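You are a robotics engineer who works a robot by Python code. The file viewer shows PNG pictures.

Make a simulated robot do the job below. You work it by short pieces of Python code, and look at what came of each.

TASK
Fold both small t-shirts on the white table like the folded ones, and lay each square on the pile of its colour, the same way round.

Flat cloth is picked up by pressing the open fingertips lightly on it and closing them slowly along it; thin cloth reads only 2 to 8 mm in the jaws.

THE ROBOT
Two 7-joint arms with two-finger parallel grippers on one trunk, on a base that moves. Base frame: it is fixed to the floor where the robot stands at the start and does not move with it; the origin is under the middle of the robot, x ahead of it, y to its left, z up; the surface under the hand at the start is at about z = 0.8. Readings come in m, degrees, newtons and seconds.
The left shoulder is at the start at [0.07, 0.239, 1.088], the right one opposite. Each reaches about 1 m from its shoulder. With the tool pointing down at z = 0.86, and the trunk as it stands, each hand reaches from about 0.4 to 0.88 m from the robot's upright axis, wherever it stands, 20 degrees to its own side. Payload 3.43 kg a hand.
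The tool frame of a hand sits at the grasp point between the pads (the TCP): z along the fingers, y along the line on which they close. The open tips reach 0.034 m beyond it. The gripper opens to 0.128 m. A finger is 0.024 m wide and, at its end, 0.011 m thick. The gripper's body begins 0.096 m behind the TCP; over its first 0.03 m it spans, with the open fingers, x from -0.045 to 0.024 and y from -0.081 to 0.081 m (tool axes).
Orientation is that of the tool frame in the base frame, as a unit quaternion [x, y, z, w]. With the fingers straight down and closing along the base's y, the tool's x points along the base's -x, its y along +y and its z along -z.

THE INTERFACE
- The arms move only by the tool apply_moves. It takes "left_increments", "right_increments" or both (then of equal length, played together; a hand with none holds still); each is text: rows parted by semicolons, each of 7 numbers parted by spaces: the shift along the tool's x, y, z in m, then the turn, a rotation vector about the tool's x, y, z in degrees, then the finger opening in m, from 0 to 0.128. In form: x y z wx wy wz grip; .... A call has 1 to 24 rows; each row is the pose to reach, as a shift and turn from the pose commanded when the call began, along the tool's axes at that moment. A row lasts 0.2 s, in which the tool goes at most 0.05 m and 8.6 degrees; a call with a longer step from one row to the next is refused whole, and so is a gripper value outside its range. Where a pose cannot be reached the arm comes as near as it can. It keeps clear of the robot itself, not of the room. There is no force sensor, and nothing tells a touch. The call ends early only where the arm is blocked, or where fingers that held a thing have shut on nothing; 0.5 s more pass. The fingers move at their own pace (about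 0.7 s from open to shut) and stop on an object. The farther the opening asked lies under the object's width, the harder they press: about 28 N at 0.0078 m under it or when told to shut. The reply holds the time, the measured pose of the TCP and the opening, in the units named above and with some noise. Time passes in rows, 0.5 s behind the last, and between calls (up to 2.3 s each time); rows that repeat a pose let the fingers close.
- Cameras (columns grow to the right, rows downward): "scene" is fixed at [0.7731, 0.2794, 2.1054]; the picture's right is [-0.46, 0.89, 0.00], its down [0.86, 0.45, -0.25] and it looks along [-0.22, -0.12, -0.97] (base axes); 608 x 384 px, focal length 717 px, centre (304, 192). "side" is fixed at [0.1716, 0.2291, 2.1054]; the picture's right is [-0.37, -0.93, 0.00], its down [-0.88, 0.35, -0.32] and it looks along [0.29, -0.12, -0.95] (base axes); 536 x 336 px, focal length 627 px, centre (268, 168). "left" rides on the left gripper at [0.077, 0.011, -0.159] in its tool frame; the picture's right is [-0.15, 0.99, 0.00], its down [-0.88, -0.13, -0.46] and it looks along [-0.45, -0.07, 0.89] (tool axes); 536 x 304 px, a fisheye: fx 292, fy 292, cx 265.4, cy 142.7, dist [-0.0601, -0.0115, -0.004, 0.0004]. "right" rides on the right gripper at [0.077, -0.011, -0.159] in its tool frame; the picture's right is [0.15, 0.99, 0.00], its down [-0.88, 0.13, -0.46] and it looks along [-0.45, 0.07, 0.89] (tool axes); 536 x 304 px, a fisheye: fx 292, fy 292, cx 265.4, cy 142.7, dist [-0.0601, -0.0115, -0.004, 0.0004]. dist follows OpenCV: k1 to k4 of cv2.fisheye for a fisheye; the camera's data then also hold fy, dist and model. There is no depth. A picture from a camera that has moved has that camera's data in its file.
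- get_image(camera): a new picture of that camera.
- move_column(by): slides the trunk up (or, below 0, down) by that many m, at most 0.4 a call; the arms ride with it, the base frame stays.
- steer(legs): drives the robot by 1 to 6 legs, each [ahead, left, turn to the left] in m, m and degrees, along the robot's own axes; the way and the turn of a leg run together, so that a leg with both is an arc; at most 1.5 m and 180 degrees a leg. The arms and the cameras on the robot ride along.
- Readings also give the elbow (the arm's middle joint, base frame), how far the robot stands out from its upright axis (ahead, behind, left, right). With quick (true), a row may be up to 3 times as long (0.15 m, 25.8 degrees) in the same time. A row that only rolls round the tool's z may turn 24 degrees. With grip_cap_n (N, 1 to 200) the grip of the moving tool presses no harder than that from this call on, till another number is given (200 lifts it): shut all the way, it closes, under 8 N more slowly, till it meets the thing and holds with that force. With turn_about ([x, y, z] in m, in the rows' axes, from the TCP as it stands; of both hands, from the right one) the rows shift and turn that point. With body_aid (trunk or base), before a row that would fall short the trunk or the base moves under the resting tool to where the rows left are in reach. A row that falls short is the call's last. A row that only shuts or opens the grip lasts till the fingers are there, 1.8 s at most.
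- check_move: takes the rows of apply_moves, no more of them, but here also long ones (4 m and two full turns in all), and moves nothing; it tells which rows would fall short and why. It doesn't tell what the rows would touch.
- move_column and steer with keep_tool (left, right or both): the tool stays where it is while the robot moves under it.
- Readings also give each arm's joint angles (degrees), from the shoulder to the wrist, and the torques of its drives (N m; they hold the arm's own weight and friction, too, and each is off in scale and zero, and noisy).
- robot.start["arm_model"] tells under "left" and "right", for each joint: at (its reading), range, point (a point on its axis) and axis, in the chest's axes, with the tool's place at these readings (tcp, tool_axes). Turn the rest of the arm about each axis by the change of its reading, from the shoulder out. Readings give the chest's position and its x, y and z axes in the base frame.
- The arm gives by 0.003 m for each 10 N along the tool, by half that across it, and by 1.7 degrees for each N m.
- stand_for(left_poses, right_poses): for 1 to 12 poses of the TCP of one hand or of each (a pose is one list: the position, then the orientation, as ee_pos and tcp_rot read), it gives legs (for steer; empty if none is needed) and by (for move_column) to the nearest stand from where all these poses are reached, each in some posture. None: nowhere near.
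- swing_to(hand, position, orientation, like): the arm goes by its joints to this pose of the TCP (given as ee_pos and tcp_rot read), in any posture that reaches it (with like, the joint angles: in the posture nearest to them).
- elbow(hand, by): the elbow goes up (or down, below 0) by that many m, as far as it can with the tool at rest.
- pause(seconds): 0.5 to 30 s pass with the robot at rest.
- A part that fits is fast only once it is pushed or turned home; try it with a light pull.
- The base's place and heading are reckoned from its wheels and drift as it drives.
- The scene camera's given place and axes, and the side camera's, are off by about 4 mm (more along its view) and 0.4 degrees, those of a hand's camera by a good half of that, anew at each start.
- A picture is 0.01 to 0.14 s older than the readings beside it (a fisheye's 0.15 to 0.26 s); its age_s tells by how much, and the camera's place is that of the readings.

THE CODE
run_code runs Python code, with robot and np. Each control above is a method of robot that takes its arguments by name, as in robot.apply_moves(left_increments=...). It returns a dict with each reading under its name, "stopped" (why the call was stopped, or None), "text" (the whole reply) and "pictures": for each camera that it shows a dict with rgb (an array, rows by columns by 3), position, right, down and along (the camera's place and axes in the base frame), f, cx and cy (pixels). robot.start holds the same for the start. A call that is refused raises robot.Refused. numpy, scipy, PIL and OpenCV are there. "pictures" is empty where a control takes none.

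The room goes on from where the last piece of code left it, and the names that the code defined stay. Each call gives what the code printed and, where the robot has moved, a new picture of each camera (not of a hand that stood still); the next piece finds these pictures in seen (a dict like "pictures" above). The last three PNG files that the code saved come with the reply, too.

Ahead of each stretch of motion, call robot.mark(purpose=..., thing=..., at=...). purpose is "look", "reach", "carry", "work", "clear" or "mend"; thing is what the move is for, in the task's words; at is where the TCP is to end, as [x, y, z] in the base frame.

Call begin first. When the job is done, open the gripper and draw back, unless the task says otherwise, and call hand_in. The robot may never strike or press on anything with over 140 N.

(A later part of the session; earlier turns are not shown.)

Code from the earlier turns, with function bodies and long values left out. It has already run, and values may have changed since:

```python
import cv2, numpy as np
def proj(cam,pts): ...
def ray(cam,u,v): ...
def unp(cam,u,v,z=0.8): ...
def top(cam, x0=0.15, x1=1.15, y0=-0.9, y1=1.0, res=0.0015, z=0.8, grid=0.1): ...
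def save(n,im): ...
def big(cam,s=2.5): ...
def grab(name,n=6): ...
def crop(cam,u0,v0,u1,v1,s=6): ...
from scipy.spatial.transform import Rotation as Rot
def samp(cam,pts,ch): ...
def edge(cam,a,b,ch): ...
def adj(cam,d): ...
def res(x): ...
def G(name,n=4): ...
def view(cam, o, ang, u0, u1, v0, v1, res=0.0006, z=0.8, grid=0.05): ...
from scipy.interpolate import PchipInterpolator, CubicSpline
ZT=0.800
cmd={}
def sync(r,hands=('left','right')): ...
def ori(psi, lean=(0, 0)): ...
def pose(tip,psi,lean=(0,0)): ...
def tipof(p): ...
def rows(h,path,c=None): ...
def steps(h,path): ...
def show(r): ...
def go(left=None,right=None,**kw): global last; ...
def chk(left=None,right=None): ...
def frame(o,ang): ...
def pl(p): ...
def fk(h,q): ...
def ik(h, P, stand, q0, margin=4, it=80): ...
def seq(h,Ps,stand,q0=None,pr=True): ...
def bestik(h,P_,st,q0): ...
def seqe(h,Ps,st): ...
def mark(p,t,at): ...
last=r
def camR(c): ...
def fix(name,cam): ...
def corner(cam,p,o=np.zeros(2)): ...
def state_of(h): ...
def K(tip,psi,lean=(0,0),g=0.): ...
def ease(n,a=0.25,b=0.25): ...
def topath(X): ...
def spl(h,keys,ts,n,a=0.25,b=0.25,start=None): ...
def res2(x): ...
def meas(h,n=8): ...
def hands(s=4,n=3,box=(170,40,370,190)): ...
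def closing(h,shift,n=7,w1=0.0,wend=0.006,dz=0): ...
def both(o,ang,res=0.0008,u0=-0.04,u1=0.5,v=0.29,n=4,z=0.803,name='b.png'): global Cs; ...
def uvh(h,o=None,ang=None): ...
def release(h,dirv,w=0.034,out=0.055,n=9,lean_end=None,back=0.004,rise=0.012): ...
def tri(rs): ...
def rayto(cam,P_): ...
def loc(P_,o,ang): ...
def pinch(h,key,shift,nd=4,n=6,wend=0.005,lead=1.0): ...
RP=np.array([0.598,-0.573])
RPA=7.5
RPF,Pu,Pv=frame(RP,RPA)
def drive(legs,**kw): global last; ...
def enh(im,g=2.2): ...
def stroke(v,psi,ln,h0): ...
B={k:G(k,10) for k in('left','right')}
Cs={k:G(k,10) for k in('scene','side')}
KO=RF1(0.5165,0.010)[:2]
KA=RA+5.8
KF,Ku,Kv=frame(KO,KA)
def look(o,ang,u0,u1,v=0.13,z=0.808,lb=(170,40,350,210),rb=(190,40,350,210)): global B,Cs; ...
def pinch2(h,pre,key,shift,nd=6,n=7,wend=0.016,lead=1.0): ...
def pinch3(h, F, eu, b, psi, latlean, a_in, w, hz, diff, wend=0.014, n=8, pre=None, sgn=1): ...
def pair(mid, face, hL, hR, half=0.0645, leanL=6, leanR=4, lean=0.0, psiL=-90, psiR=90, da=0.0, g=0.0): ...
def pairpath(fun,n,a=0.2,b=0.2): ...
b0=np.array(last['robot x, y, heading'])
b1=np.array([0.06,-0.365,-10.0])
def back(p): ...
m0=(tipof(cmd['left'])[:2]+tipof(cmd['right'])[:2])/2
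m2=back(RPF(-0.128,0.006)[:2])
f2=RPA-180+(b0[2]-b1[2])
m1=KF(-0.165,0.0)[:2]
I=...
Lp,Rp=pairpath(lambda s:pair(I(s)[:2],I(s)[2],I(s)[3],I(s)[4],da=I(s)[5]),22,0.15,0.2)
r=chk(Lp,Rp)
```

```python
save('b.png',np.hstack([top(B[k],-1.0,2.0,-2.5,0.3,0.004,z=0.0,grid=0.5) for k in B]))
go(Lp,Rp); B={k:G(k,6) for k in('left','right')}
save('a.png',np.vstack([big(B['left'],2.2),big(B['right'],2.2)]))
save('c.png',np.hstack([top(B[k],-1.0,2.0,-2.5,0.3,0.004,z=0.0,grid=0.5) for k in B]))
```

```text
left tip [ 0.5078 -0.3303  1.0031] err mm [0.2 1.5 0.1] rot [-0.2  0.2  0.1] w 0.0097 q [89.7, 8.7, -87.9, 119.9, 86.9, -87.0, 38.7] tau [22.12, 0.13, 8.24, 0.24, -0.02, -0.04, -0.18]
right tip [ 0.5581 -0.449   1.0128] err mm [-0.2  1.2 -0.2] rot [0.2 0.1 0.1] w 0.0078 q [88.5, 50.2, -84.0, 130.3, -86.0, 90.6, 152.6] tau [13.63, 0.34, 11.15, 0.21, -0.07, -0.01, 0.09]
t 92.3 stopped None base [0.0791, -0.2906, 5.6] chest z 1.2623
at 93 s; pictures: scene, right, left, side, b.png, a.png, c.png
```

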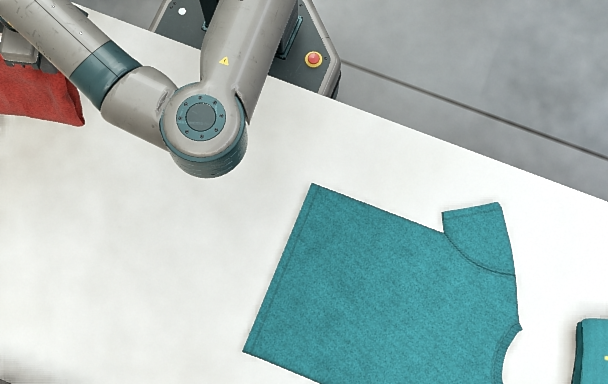

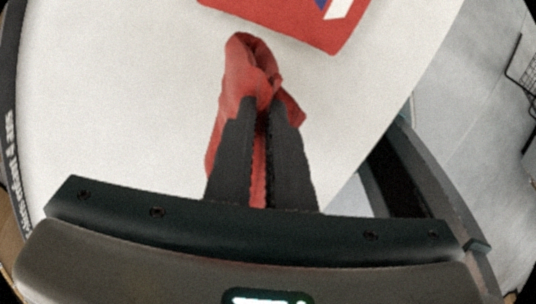

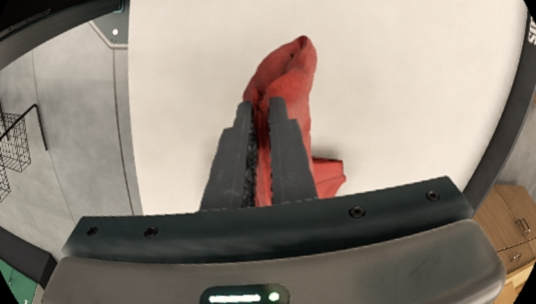

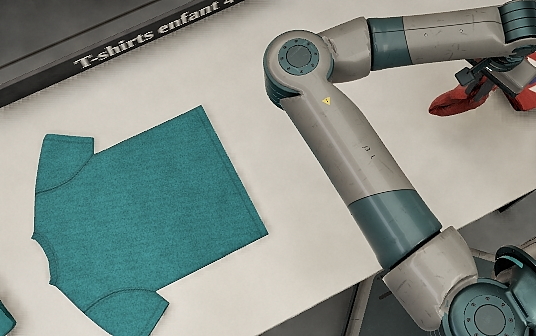

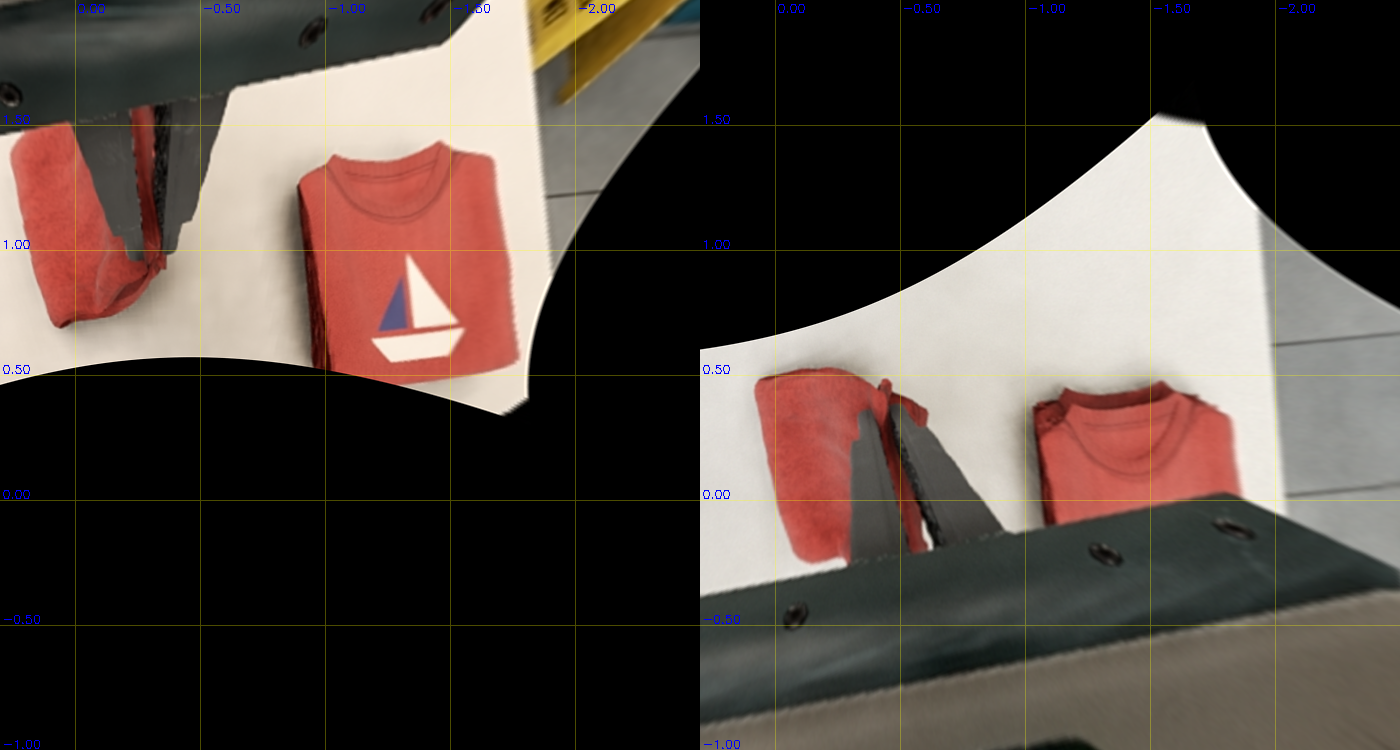

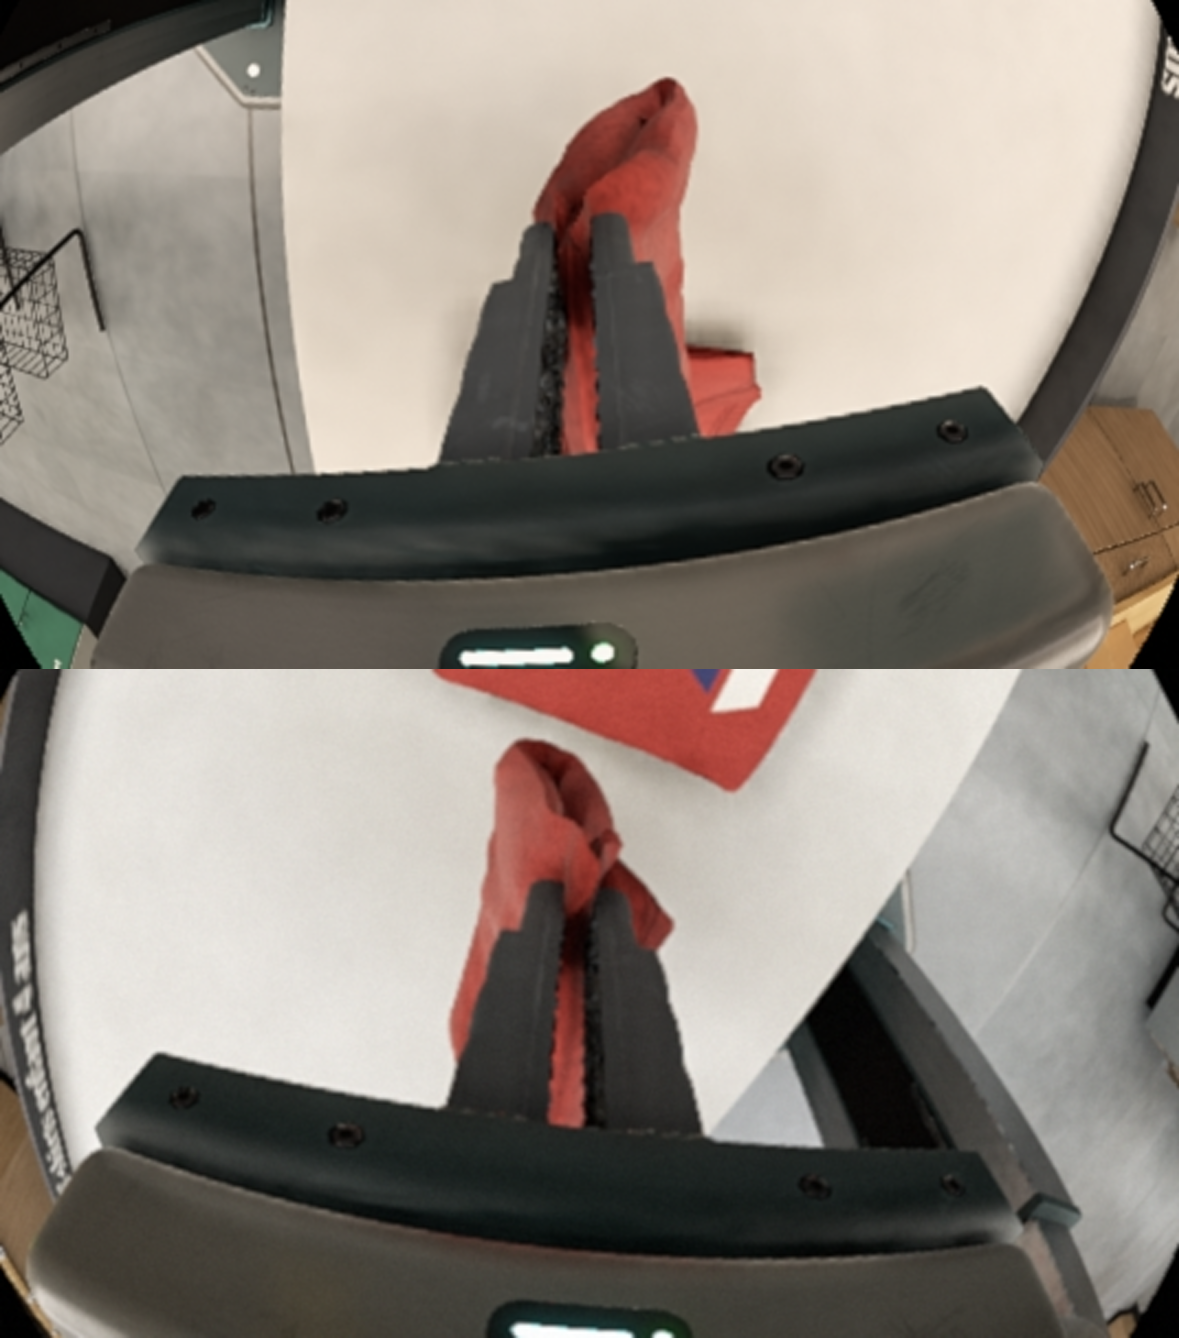

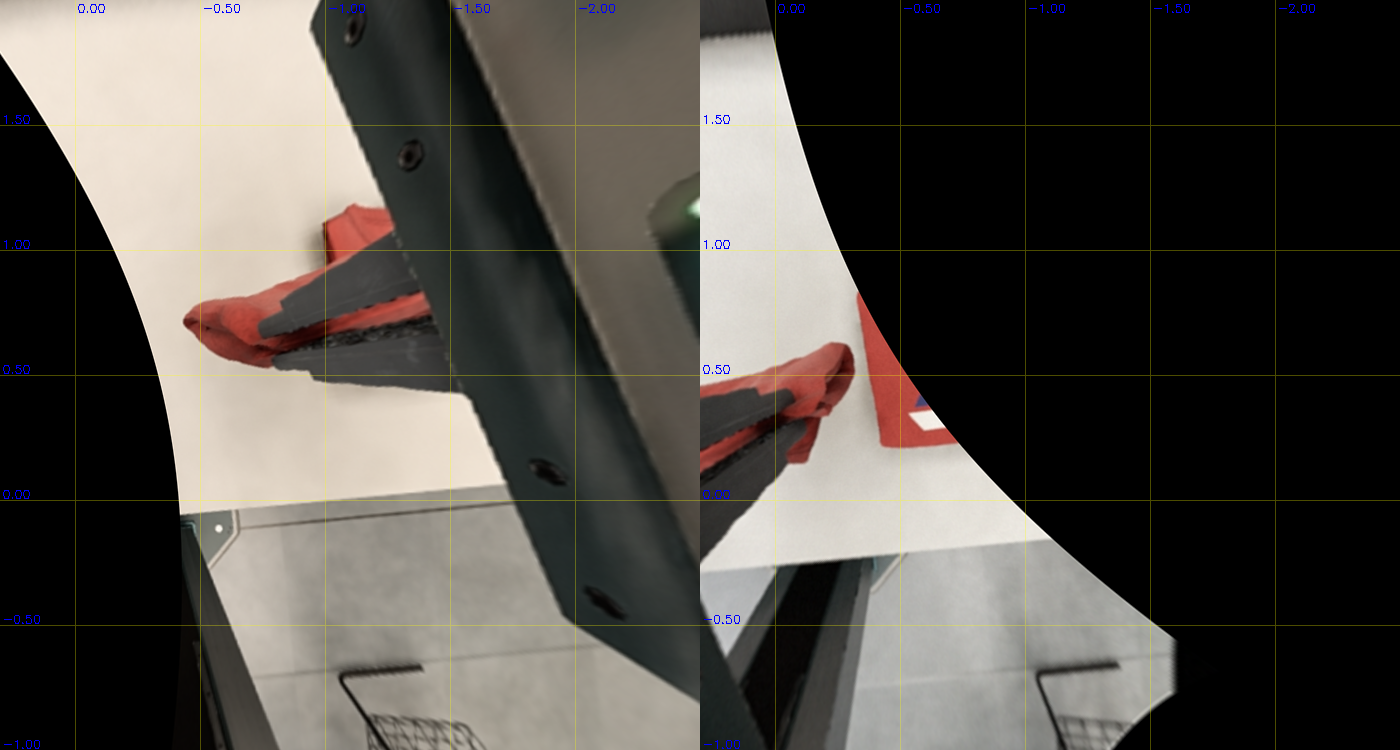

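```python
def leg(b0,b1):
    d=Rot.from_euler('z',-(b0[2]+b1[2])/2,degrees=True).apply(np.r_[b1[:2]-b0[:2],0]); return [float(d[0]),float(d[1]),float(b1[2]-b0[2])]
print(leg(b0,b1)); r=drive([leg(b0,b1)]); print(uvh('left',RP,RPA),uvh('right',RP,RPA))
B={k:G(k,6) for k in('left','right')}; Cs={k:G(k,4) for k in('scene','side')}
save('a.png',np.vstack([big(B['left'],2.2),big(B['right'],2.2)]))
save('c.png',np.hstack([view(c,RP,RPA,-0.2,0.16,-0.13,0.13,0.0005,z=0.828,grid=0.02) for c in(B['left'],B['right'],Cs['side'])]))
```

```text
[-0.016129942415690324, -0.07507452935361306, -15.6]
left tip [ 0.4634 -0.5165  1.003 ] err mm [0. 0. 0.] rot [0. 0. 0.] w 0.0095 q [89.7, 8.8, -87.9, 120.0, 86.9, -87.0, 38.8] tau [21.32, -0.98, 9.14, 0.11, -0.02, 0.04, -0.11]
right tip [ 0.4808 -0.6445  1.0136] err mm [0. 0. 0.] rot [0. 0. 0.] w 0.0078 q [88.6, 50.0, -84.1, 130.2, -85.9, 90.9, 152.7] tau [14.18, 0.99, 10.97, 0.38, -0.08, 0.0, 0.04]
t 94.6 stopped None base [0.0641, -0.3641, -9.9] chest z 1.2623
[-0.12608217  0.07359681  0.20299129] [-0.12557954 -0.05559573  0.21357889]
at 95 s; pictures: scene, right, left, side, a.png, c.png
```

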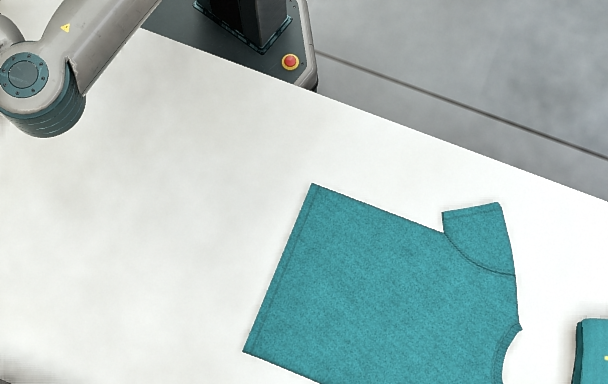

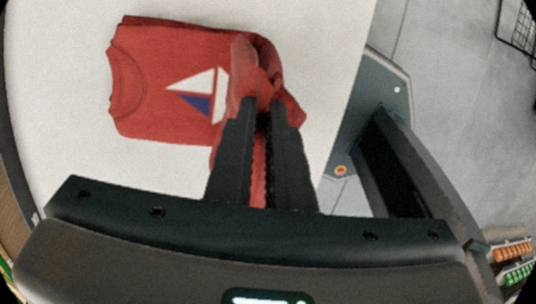

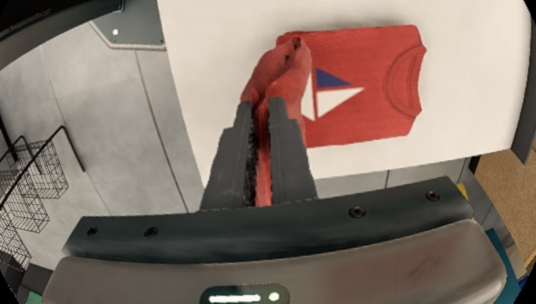

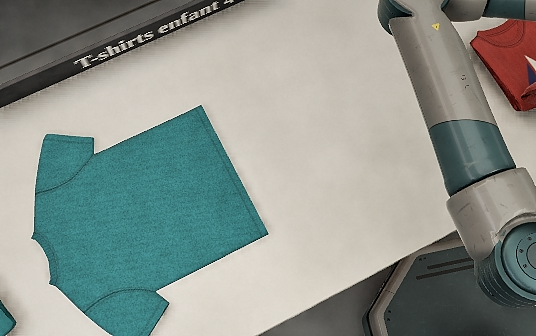

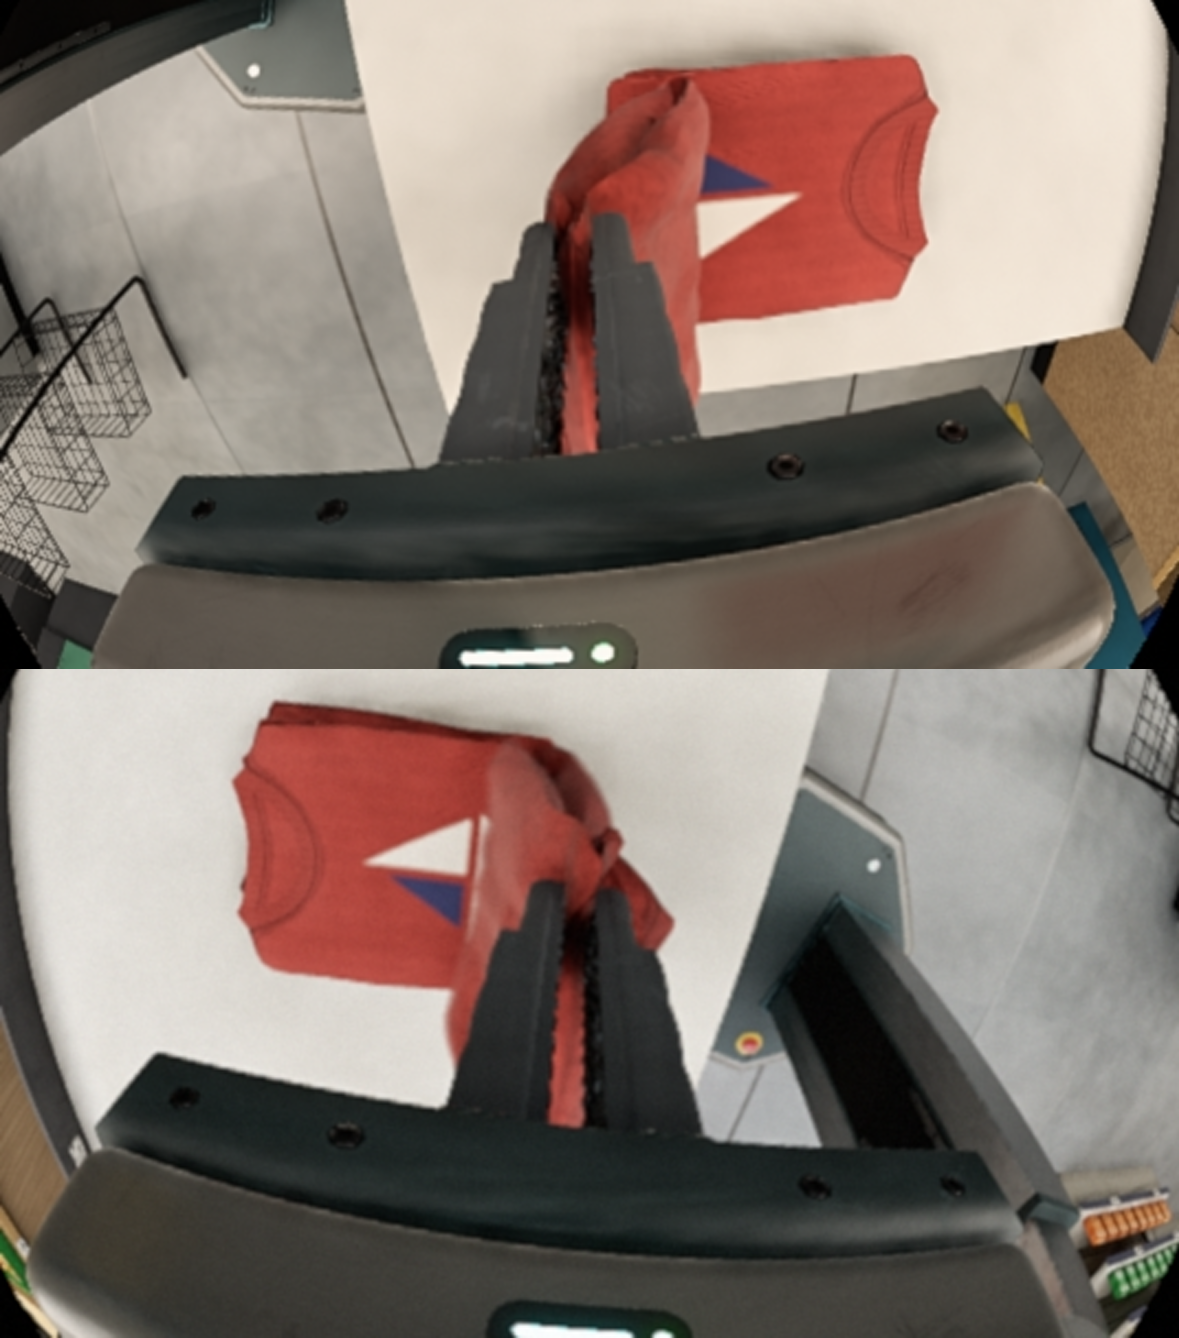

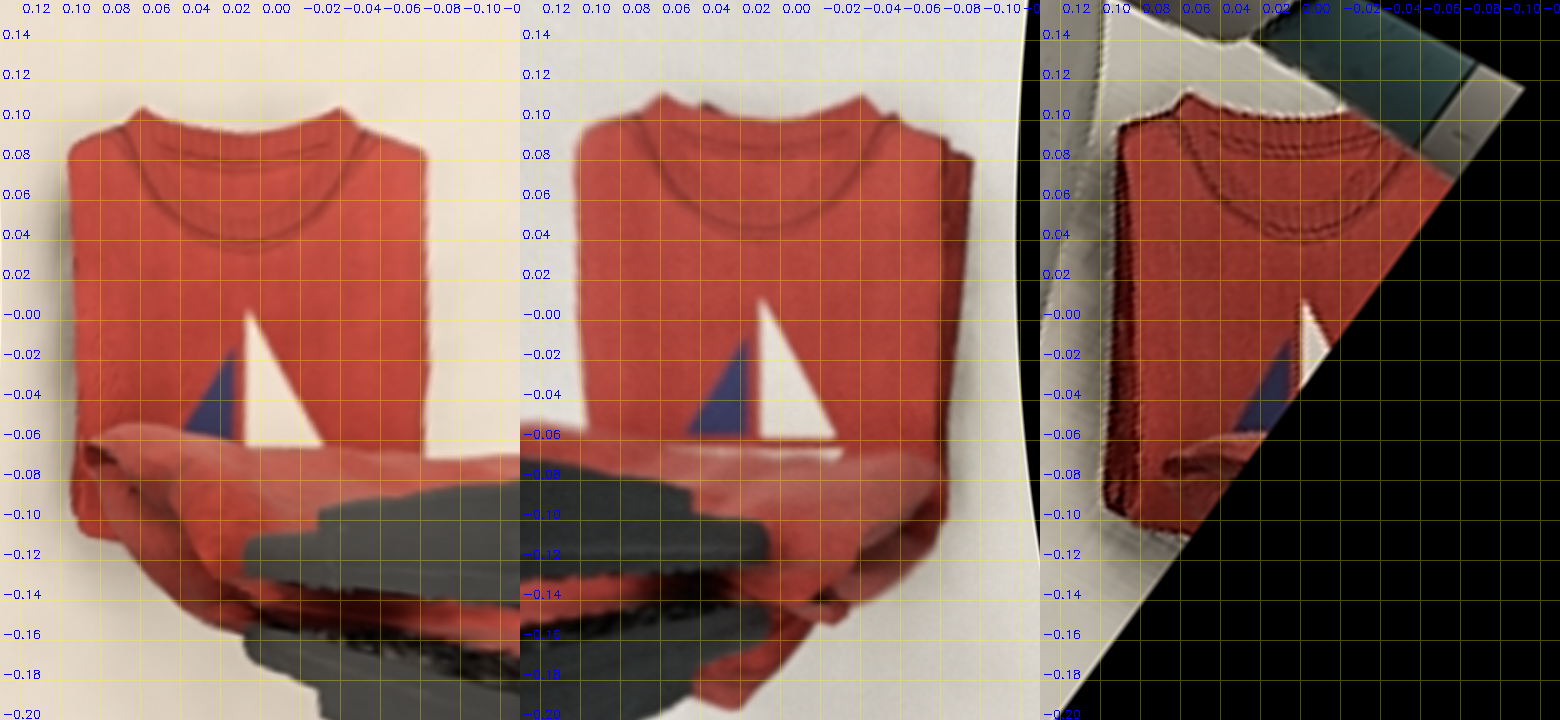

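```python
FA=RPA-180
def lay(keys,n,F,face,vmid,a=0.2,b=0.25,**kw):
    # keys: t,u,hR,hL,lean,da
    k=np.array(keys,float); I=PchipInterpolator(k[:,0],k[:,1:],axis=0)
    return pairpath(lambda s:pair(F(I(s)[0],vmid)[:2],face,I(s)[2],I(s)[1],lean=I(s)[3],da=I(s)[4],**kw),n,a,b)
Lp,Rp=lay([[0,-0.126,0.2136,0.203,0,0],[0.4,-0.142,0.168,0.158,21,0.002],[0.7,-0.08,0.150,0.141,28,0.005],[1,-0.02,0.116,0.110,30,0.008]],16,RPF,FA,0.008)
eL,eR=lay([[0,-0.02,0.116,0.11,30,0.008],[1,0.048,0.056,0.056,32,0.01]],3,RPF,FA,0.008)
print(steps('left',Lp),steps('right',Rp)); r=chk(Lp+eL,Rp+eR)
def lookp(o,ang,z=0.84):
    global B,Cs
    B={k:G(k,6) for k in('left','right')}; Cs={k:G(k,4) for k in('scene','side')}
    save('a.png',np.hstack([crop(B['left'],100,0,420,220,2.5),crop(B['right'],110,0,430,220,2.5)]))
    save('c.png',np.hstack([view(c,o,ang,-0.17,0.16,-0.13,0.13,0.0005,z=z,grid=0.02) for c in(B['left'],B['right'],Cs['side'])]))
if 'every row' in r['text']: go(Lp,Rp); lookp(RP,RPA,0.83)
```

```text
(np.float64(0.020818942975564435), np.float64(4.3100785773226145)) (np.float64(0.021679802123868466), np.float64(4.311172620704253))
every row is in reach
left tip [ 0.5645 -0.5046  0.9107] err mm [-0.3 -0.3  0.7] rot [-0.  -0.2  0.2] w 0.0094 q [74.3, 14.5, -83.8, 83.8, 104.7, -86.6, -5.0] tau [25.53, -0.99, 8.64, 1.62, 0.64, -0.07, 0.0]
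right tip [ 0.5893 -0.6311  0.9159] err mm [-0.2  0.  -0.1] rot [ 0.  -0.1 -0. ] w 0.0075 q [83.3, 25.7, -95.9, 78.3, -73.7, 102.0, 126.4] tau [19.29, 0.85, 11.24, 1.28, 0.23, 0.24, 0.08]
t 100.0 stopped None base [0.0641, -0.3641, -9.9] chest z 1.2628
at 100 s; pictures: scene, right, left, side, a.png, c.png
```

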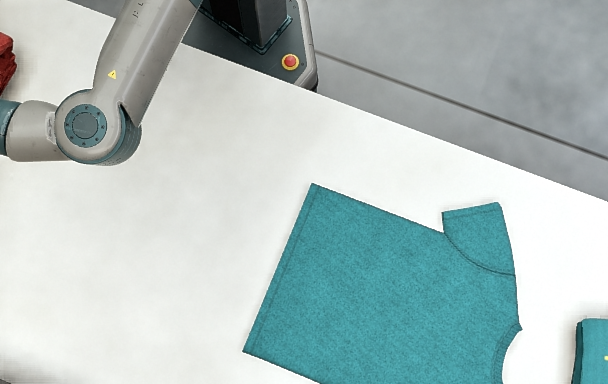

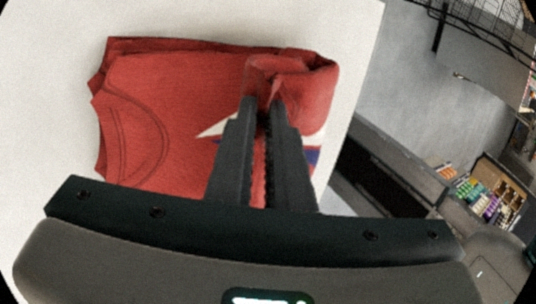

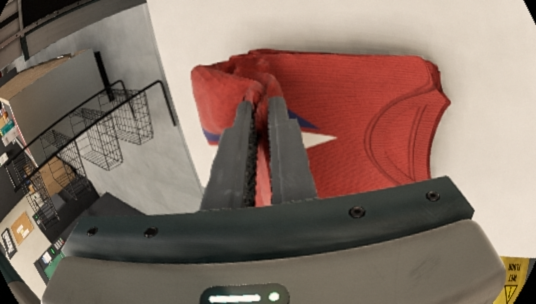

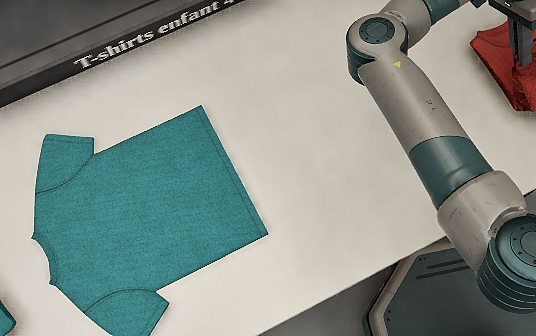

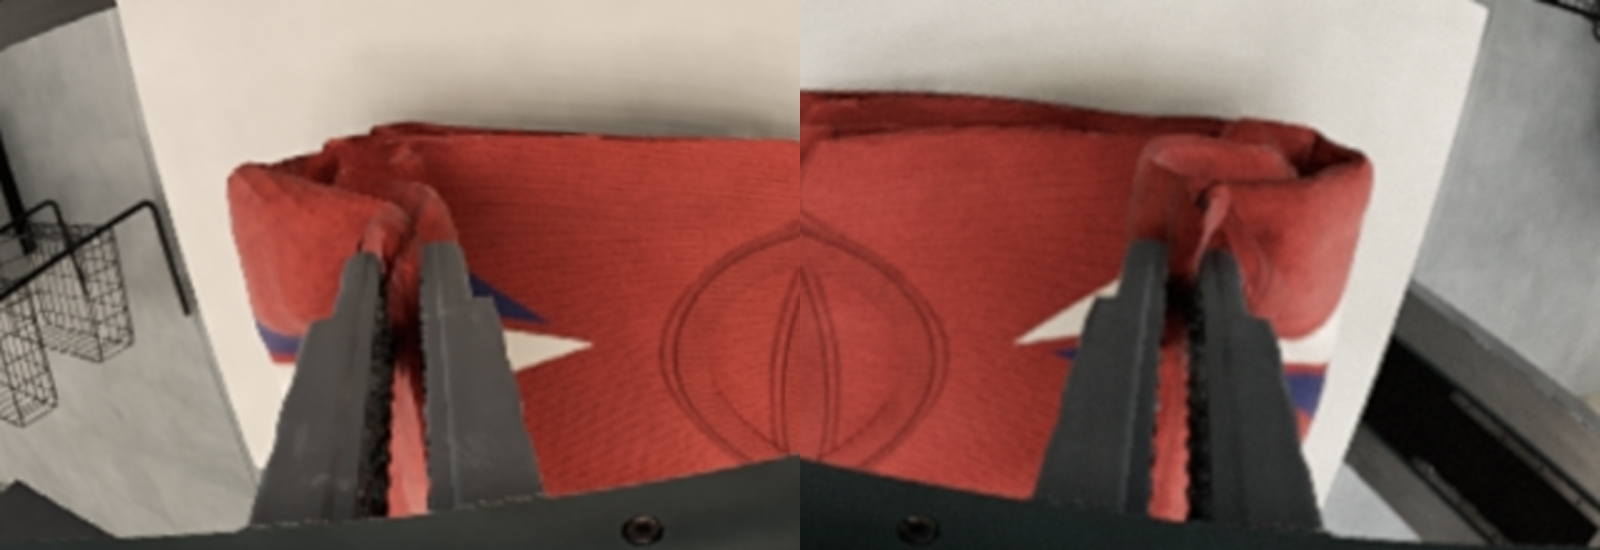

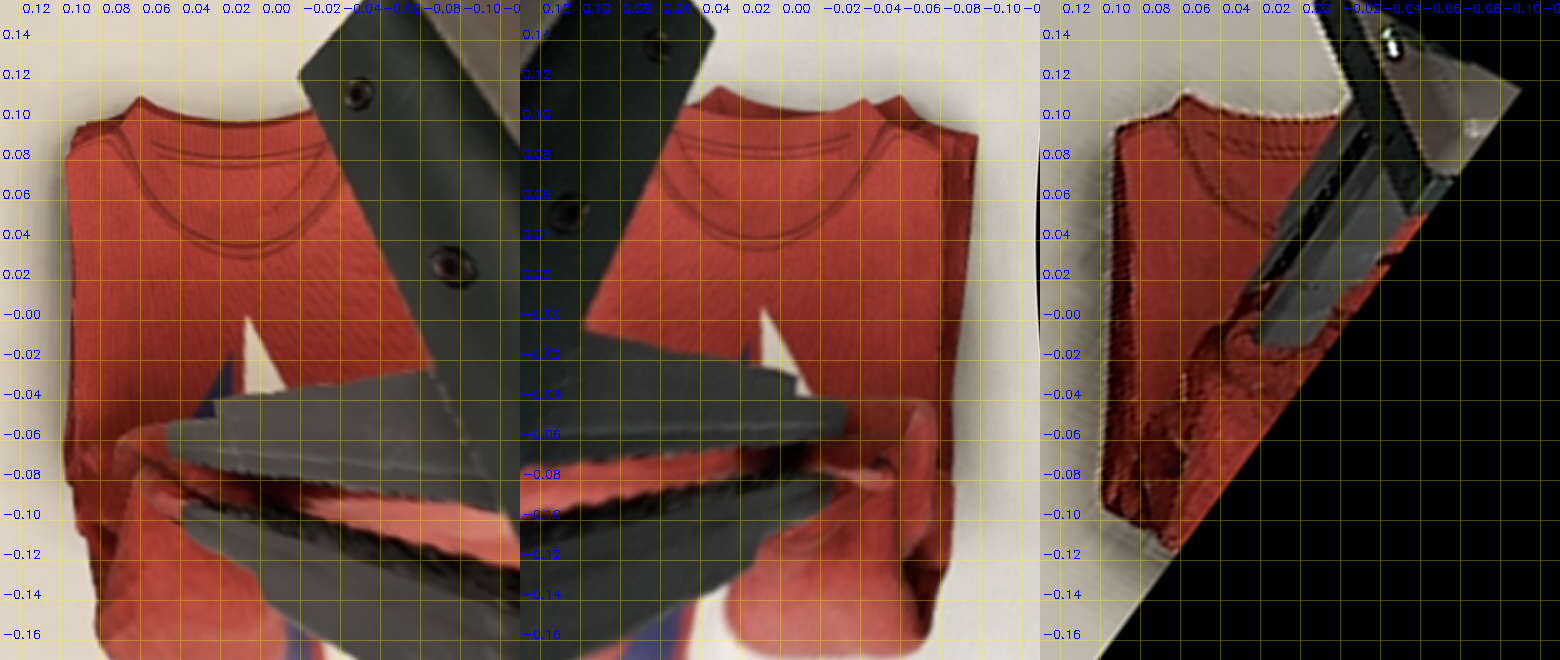

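```python
B={k:G(k,10) for k in('left','right')}; Cs={k:G(k,10) for k in('scene','side')}
save('a.png',np.hstack([enh(crop(B['left'],180,30,310,160,6),1.6),enh(crop(B['right'],225,30,355,160,6),1.6)]))
save('b.png',np.hstack([enh(crop(Cs['side'],466,20,536,130,8),1.5),enh(crop(Cs['scene'],0,10,50,120,8),1.5)]))
for h in B: print(h,loc(B[h]['position'],RP,RPA))
for h,(u,v) in[('left',(194,68)),('left',(250,52)),('left',(230,58)),('right',(337,64)),('right',(318,52)),('right',(283,49))]:
    print(h,(u,v),[loc(unp(B[h],u,v,z),RP,RPA)[:2].round(3).tolist() for z in(0.83,0.85,0.87,0.89)])
```

```text
left [0.0795 0.1686 0.2625]
right [ 0.0895 -0.1457  0.2729]
left (194, 68) [[-0.163, 0.08], [-0.142, 0.087], [-0.121, 0.095], [-0.1, 0.102]]
left (250, 52) [[-0.08, 0.096], [-0.067, 0.102], [-0.053, 0.108], [-0.039, 0.114]]
left (230, 58) [[-0.107, 0.09], [-0.091, 0.097], [-0.075, 0.103], [-0.059, 0.11]]
right (337, 64) [[-0.161, -0.071], [-0.14, -0.077], [-0.119, -0.084], [-0.099, -0.09]]
right (318, 52) [[-0.126, -0.084], [-0.108, -0.089], [-0.091, -0.094], [-0.073, -0.099]]
right (283, 49) [[-0.079, -0.085], [-0.065, -0.09], [-0.051, -0.095], [-0.037, -0.1]]
at 102 s; pictures: a.png, b.png
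```

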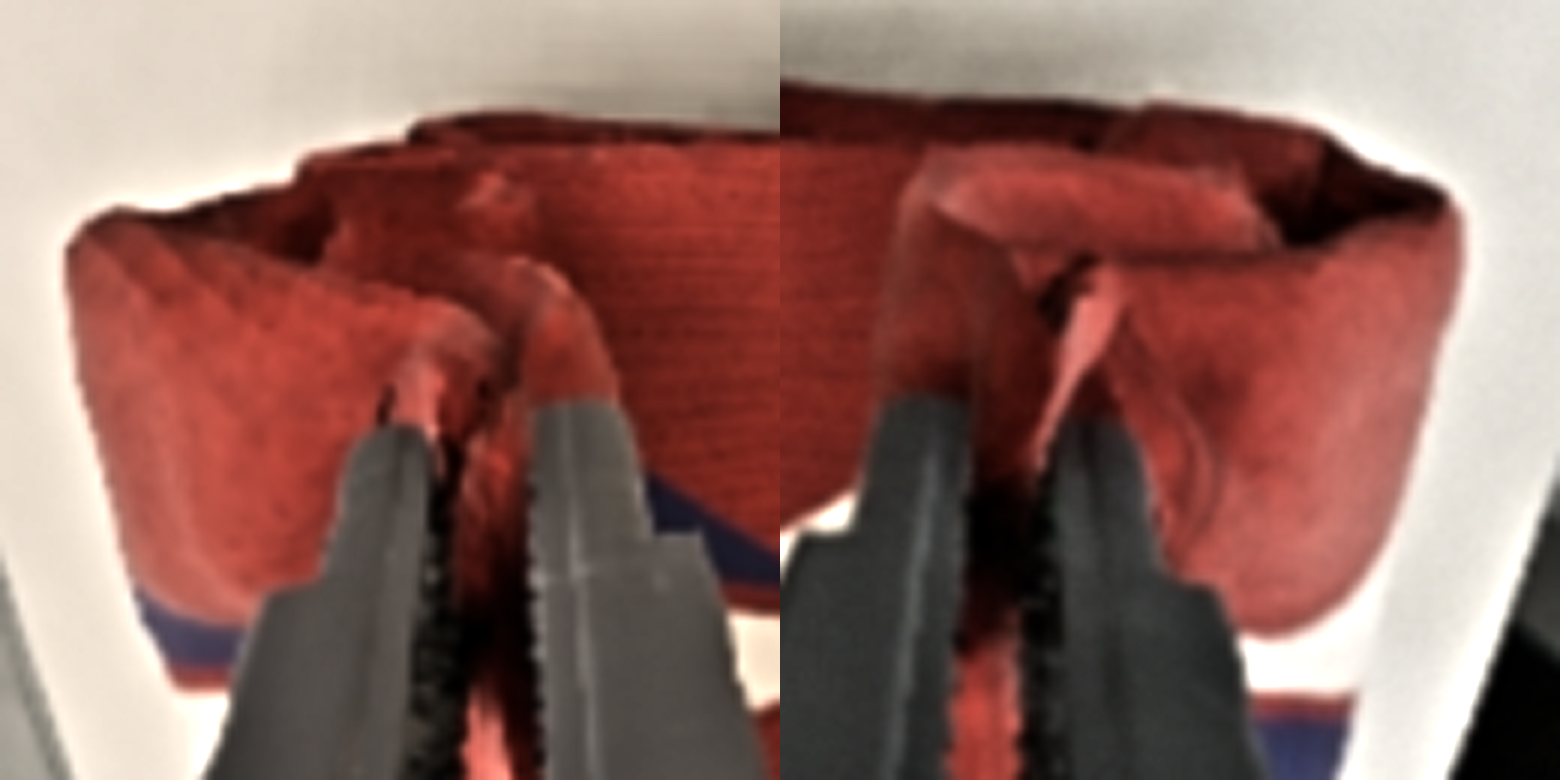

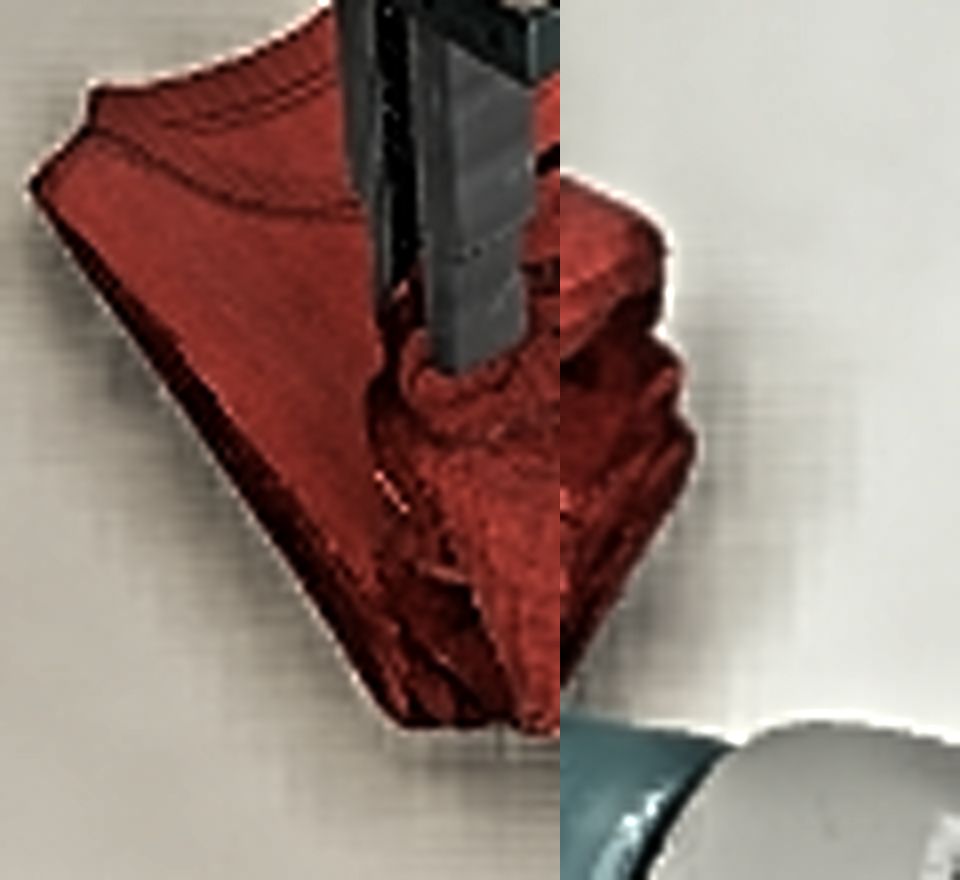

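```python
Lp,Rp=lay([[0,-0.02,0.116,0.110,30,0.008],[0.55,0.024,0.092,0.088,31,0.009],[1,0.046,0.058,0.057,32,0.010]],9,RPF,FA,0.008,0.25,0.4)
r=chk(Lp,Rp)
if 'every row' in r['text']: go(Lp,Rp); lookp(RP,RPA,0.845); save('b.png',np.hstack([enh(crop(B['left'],120,30,340,190,4),1.4),enh(crop(B['right'],195,30,415,190,4),1.4)]))
```

```text
every row is in reach
left tip [ 0.6285 -0.4963  0.8582] err mm [-0.8 -0.5  1.2] rot [-0.1 -0.3 -0.1] w 0.0095 q [71.4, 10.2, -83.4, 63.6, 103.9, -90.0, -21.2] tau [26.08, -0.1, 6.98, 1.99, 0.09, -0.21, -0.06]
right tip [ 0.6562 -0.6223  0.8592] err mm [0.2 0.2 1.2] rot [-0.2 -0.   0.2] w 0.0077 q [79.1, 12.3, -98.1, 49.0, -77.0, 103.9, 110.1] tau [19.67, 0.13, 7.24, 0.09, -0.36, -0.14, 0.02]
t 104.8 stopped None base [0.0641, -0.3641, -9.9] chest z 1.2629
at 105 s; pictures: scene, right, left, side, a.png, c.png, b.png
```

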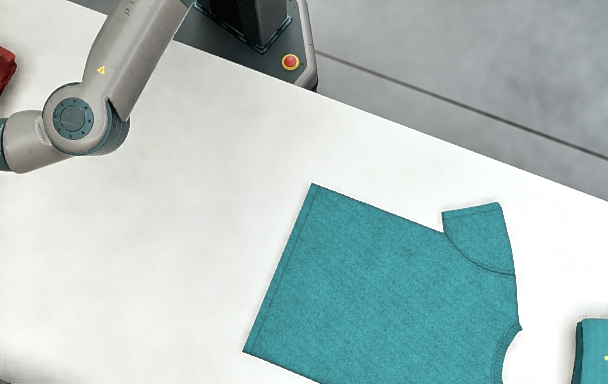

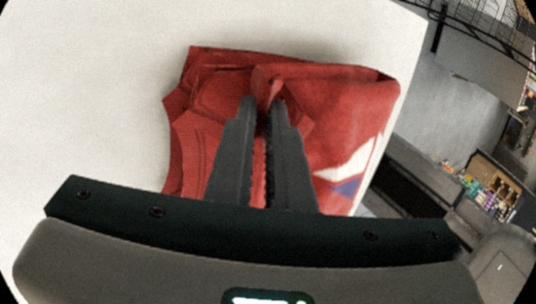

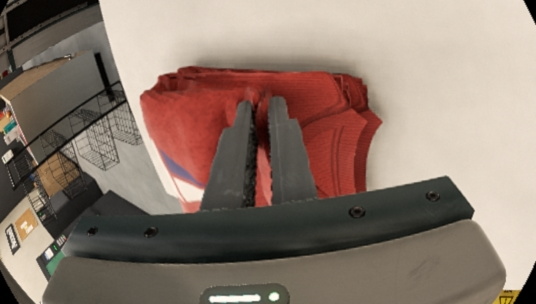

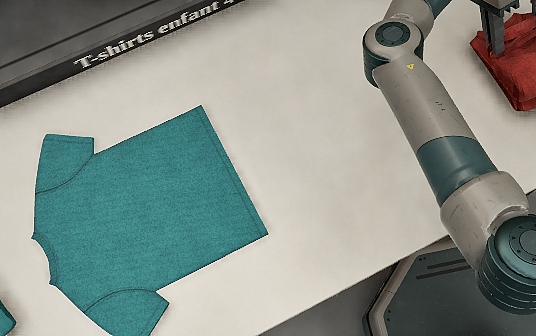

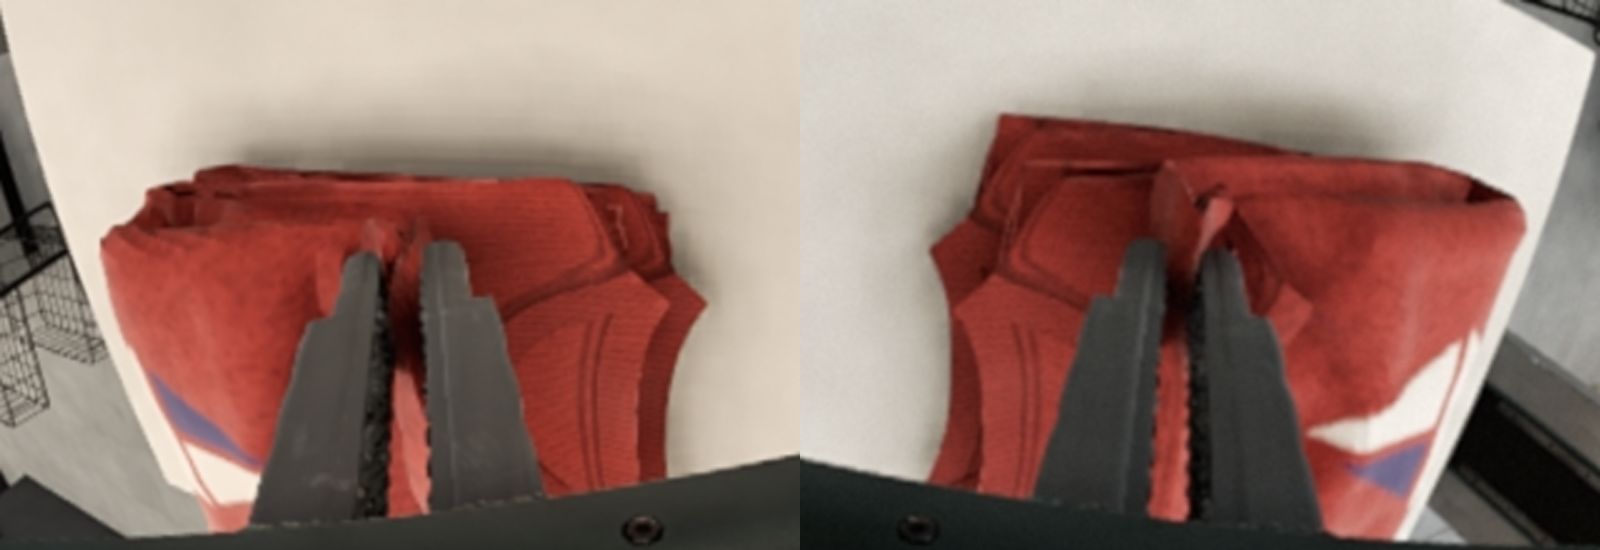

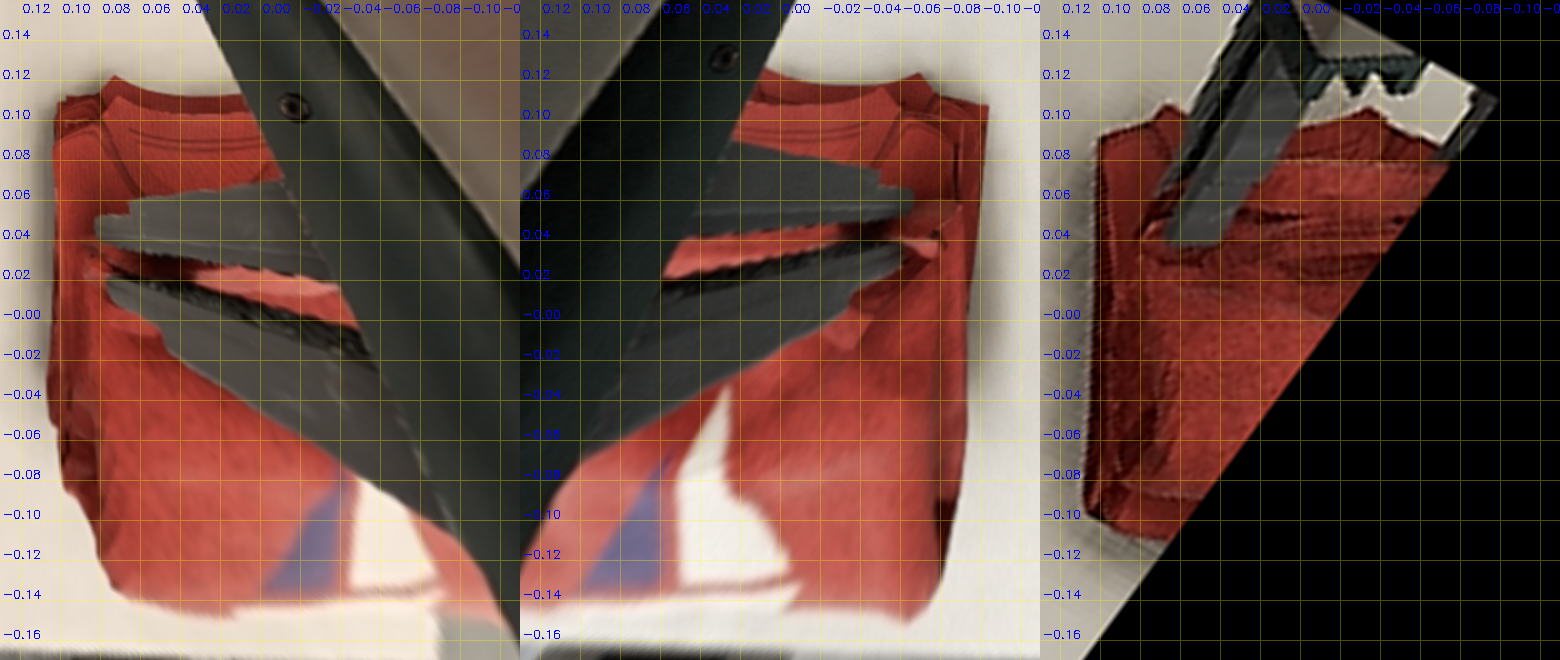

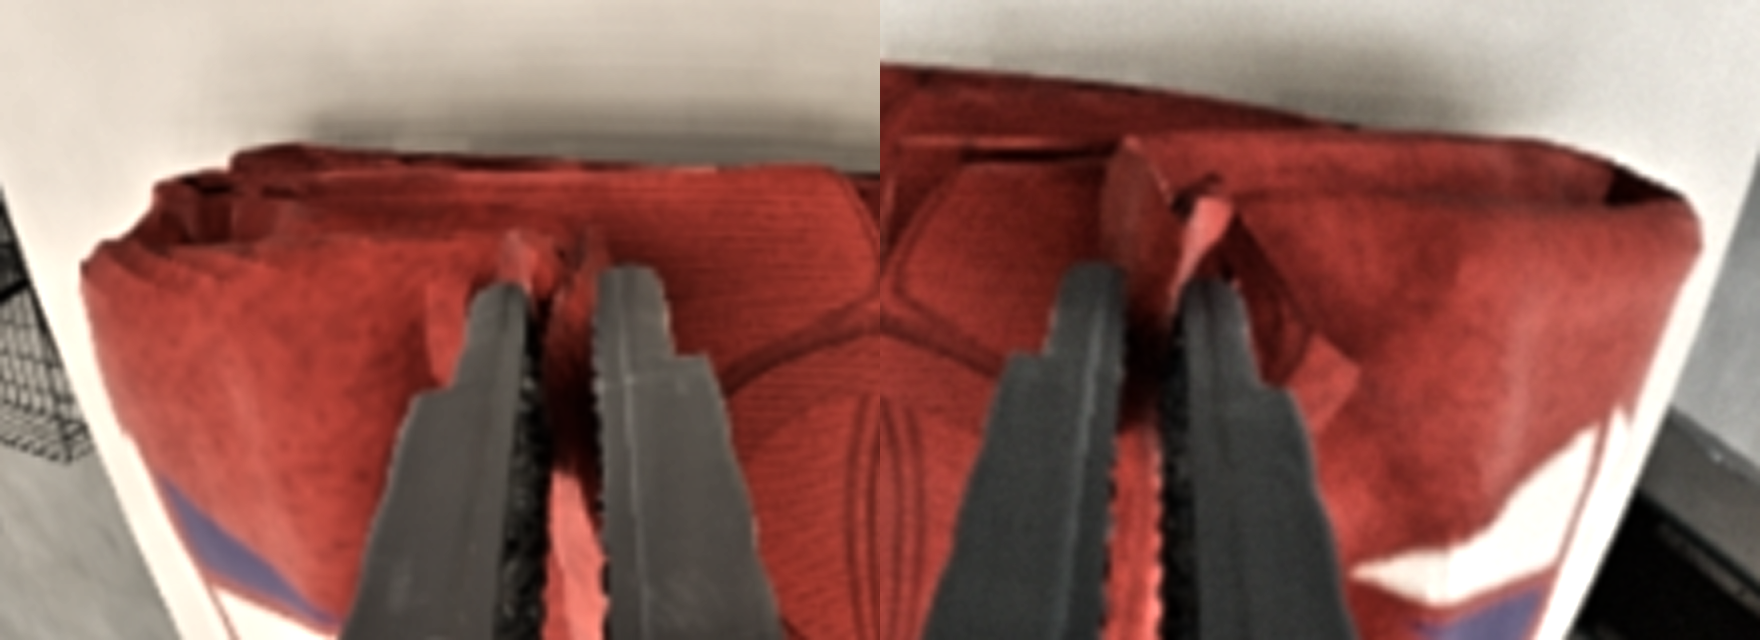

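```python
print(uvh('left',RP,RPA),uvh('right',RP,RPA))
def rel_keys(h,eu,pull,w,fwd,dz,lean2):
    s=state_of(h); la=s[4:6]@eu; lat=s[4:6]-la*eu; l=np.radians(la); d=np.r_[eu,0]; Z=np.array([0,0,1.])
    k0=s.copy(); k0[:3]+=d*pull-Z*0.002
    up=lambda l:-d*np.cos(l)+Z*np.sin(l)
    low=k0[:3]-up(l)*0.0045
    k1=k0.copy(); k1[6]=w; k1[:3]=low+up(l)*w/2
    k2=k1.copy(); k2[4:6]=lat+eu*lean2; k2[:3]=low+d*fwd+Z*dz+up(np.radians(lean2))*w/2
    return [k0,k1,k2]
Lp=spl('left',rel_keys('left',Pu,0.009,0.03,0.022,-0.002,24),[0.3,0.62,1],10,0.15,0.2); Rp=spl('right',rel_keys('right',Pu,0.008,0.03,0.022,-0.002,24),[0.3,0.62,1],10,0.15,0.2)
r=chk(Lp,Rp)
if 'every row' in r['text']:
    mark('clear','red t-shirt',RPF(0.16,-0.06,0.11)); go(Lp,Rp); lookp(RP,RPA,0.85); save('b.png',np.hstack([enh(crop(B['left'],120,30,340,190,4),1.4),enh(crop(B['right'],195,30,415,190,4),1.4)])); print(uvh('left',RP,RPA),uvh('right',RP,RPA))
```

```text
[0.041  0.0725 0.057 ] [ 0.051  -0.0565  0.058 ]
every row is in reach
left tip [ 0.6508 -0.4936  0.8571] err mm [ 0.6 -0.6  0.4] rot [-0.  -0.1 -0. ] w 0.0298 q [73.7, 11.5, -86.0, 67.8, 99.4, -85.9, -18.4] tau [27.6, -1.18, 8.12, 1.57, 0.22, -0.08, -0.06]
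right tip [ 0.6764 -0.6195  0.8575] err mm [ 0.6  0.1 -0.3] rot [0.2 0.1 0. ] w 0.0299 q [80.0, 15.5, -97.0, 55.6, -79.4, 97.0, 112.9] tau [20.76, -0.11, 9.84, 0.4, 0.24, 0.18, 0.01]
t 109.9 stopped None base [0.0641, -0.3641, -9.9] chest z 1.263
[0.06211303 0.0725     0.05671641] [ 0.07111303 -0.0565      0.05771641]
at 110 s; pictures: scene, right, left, side, a.png, c.png, b.png
```

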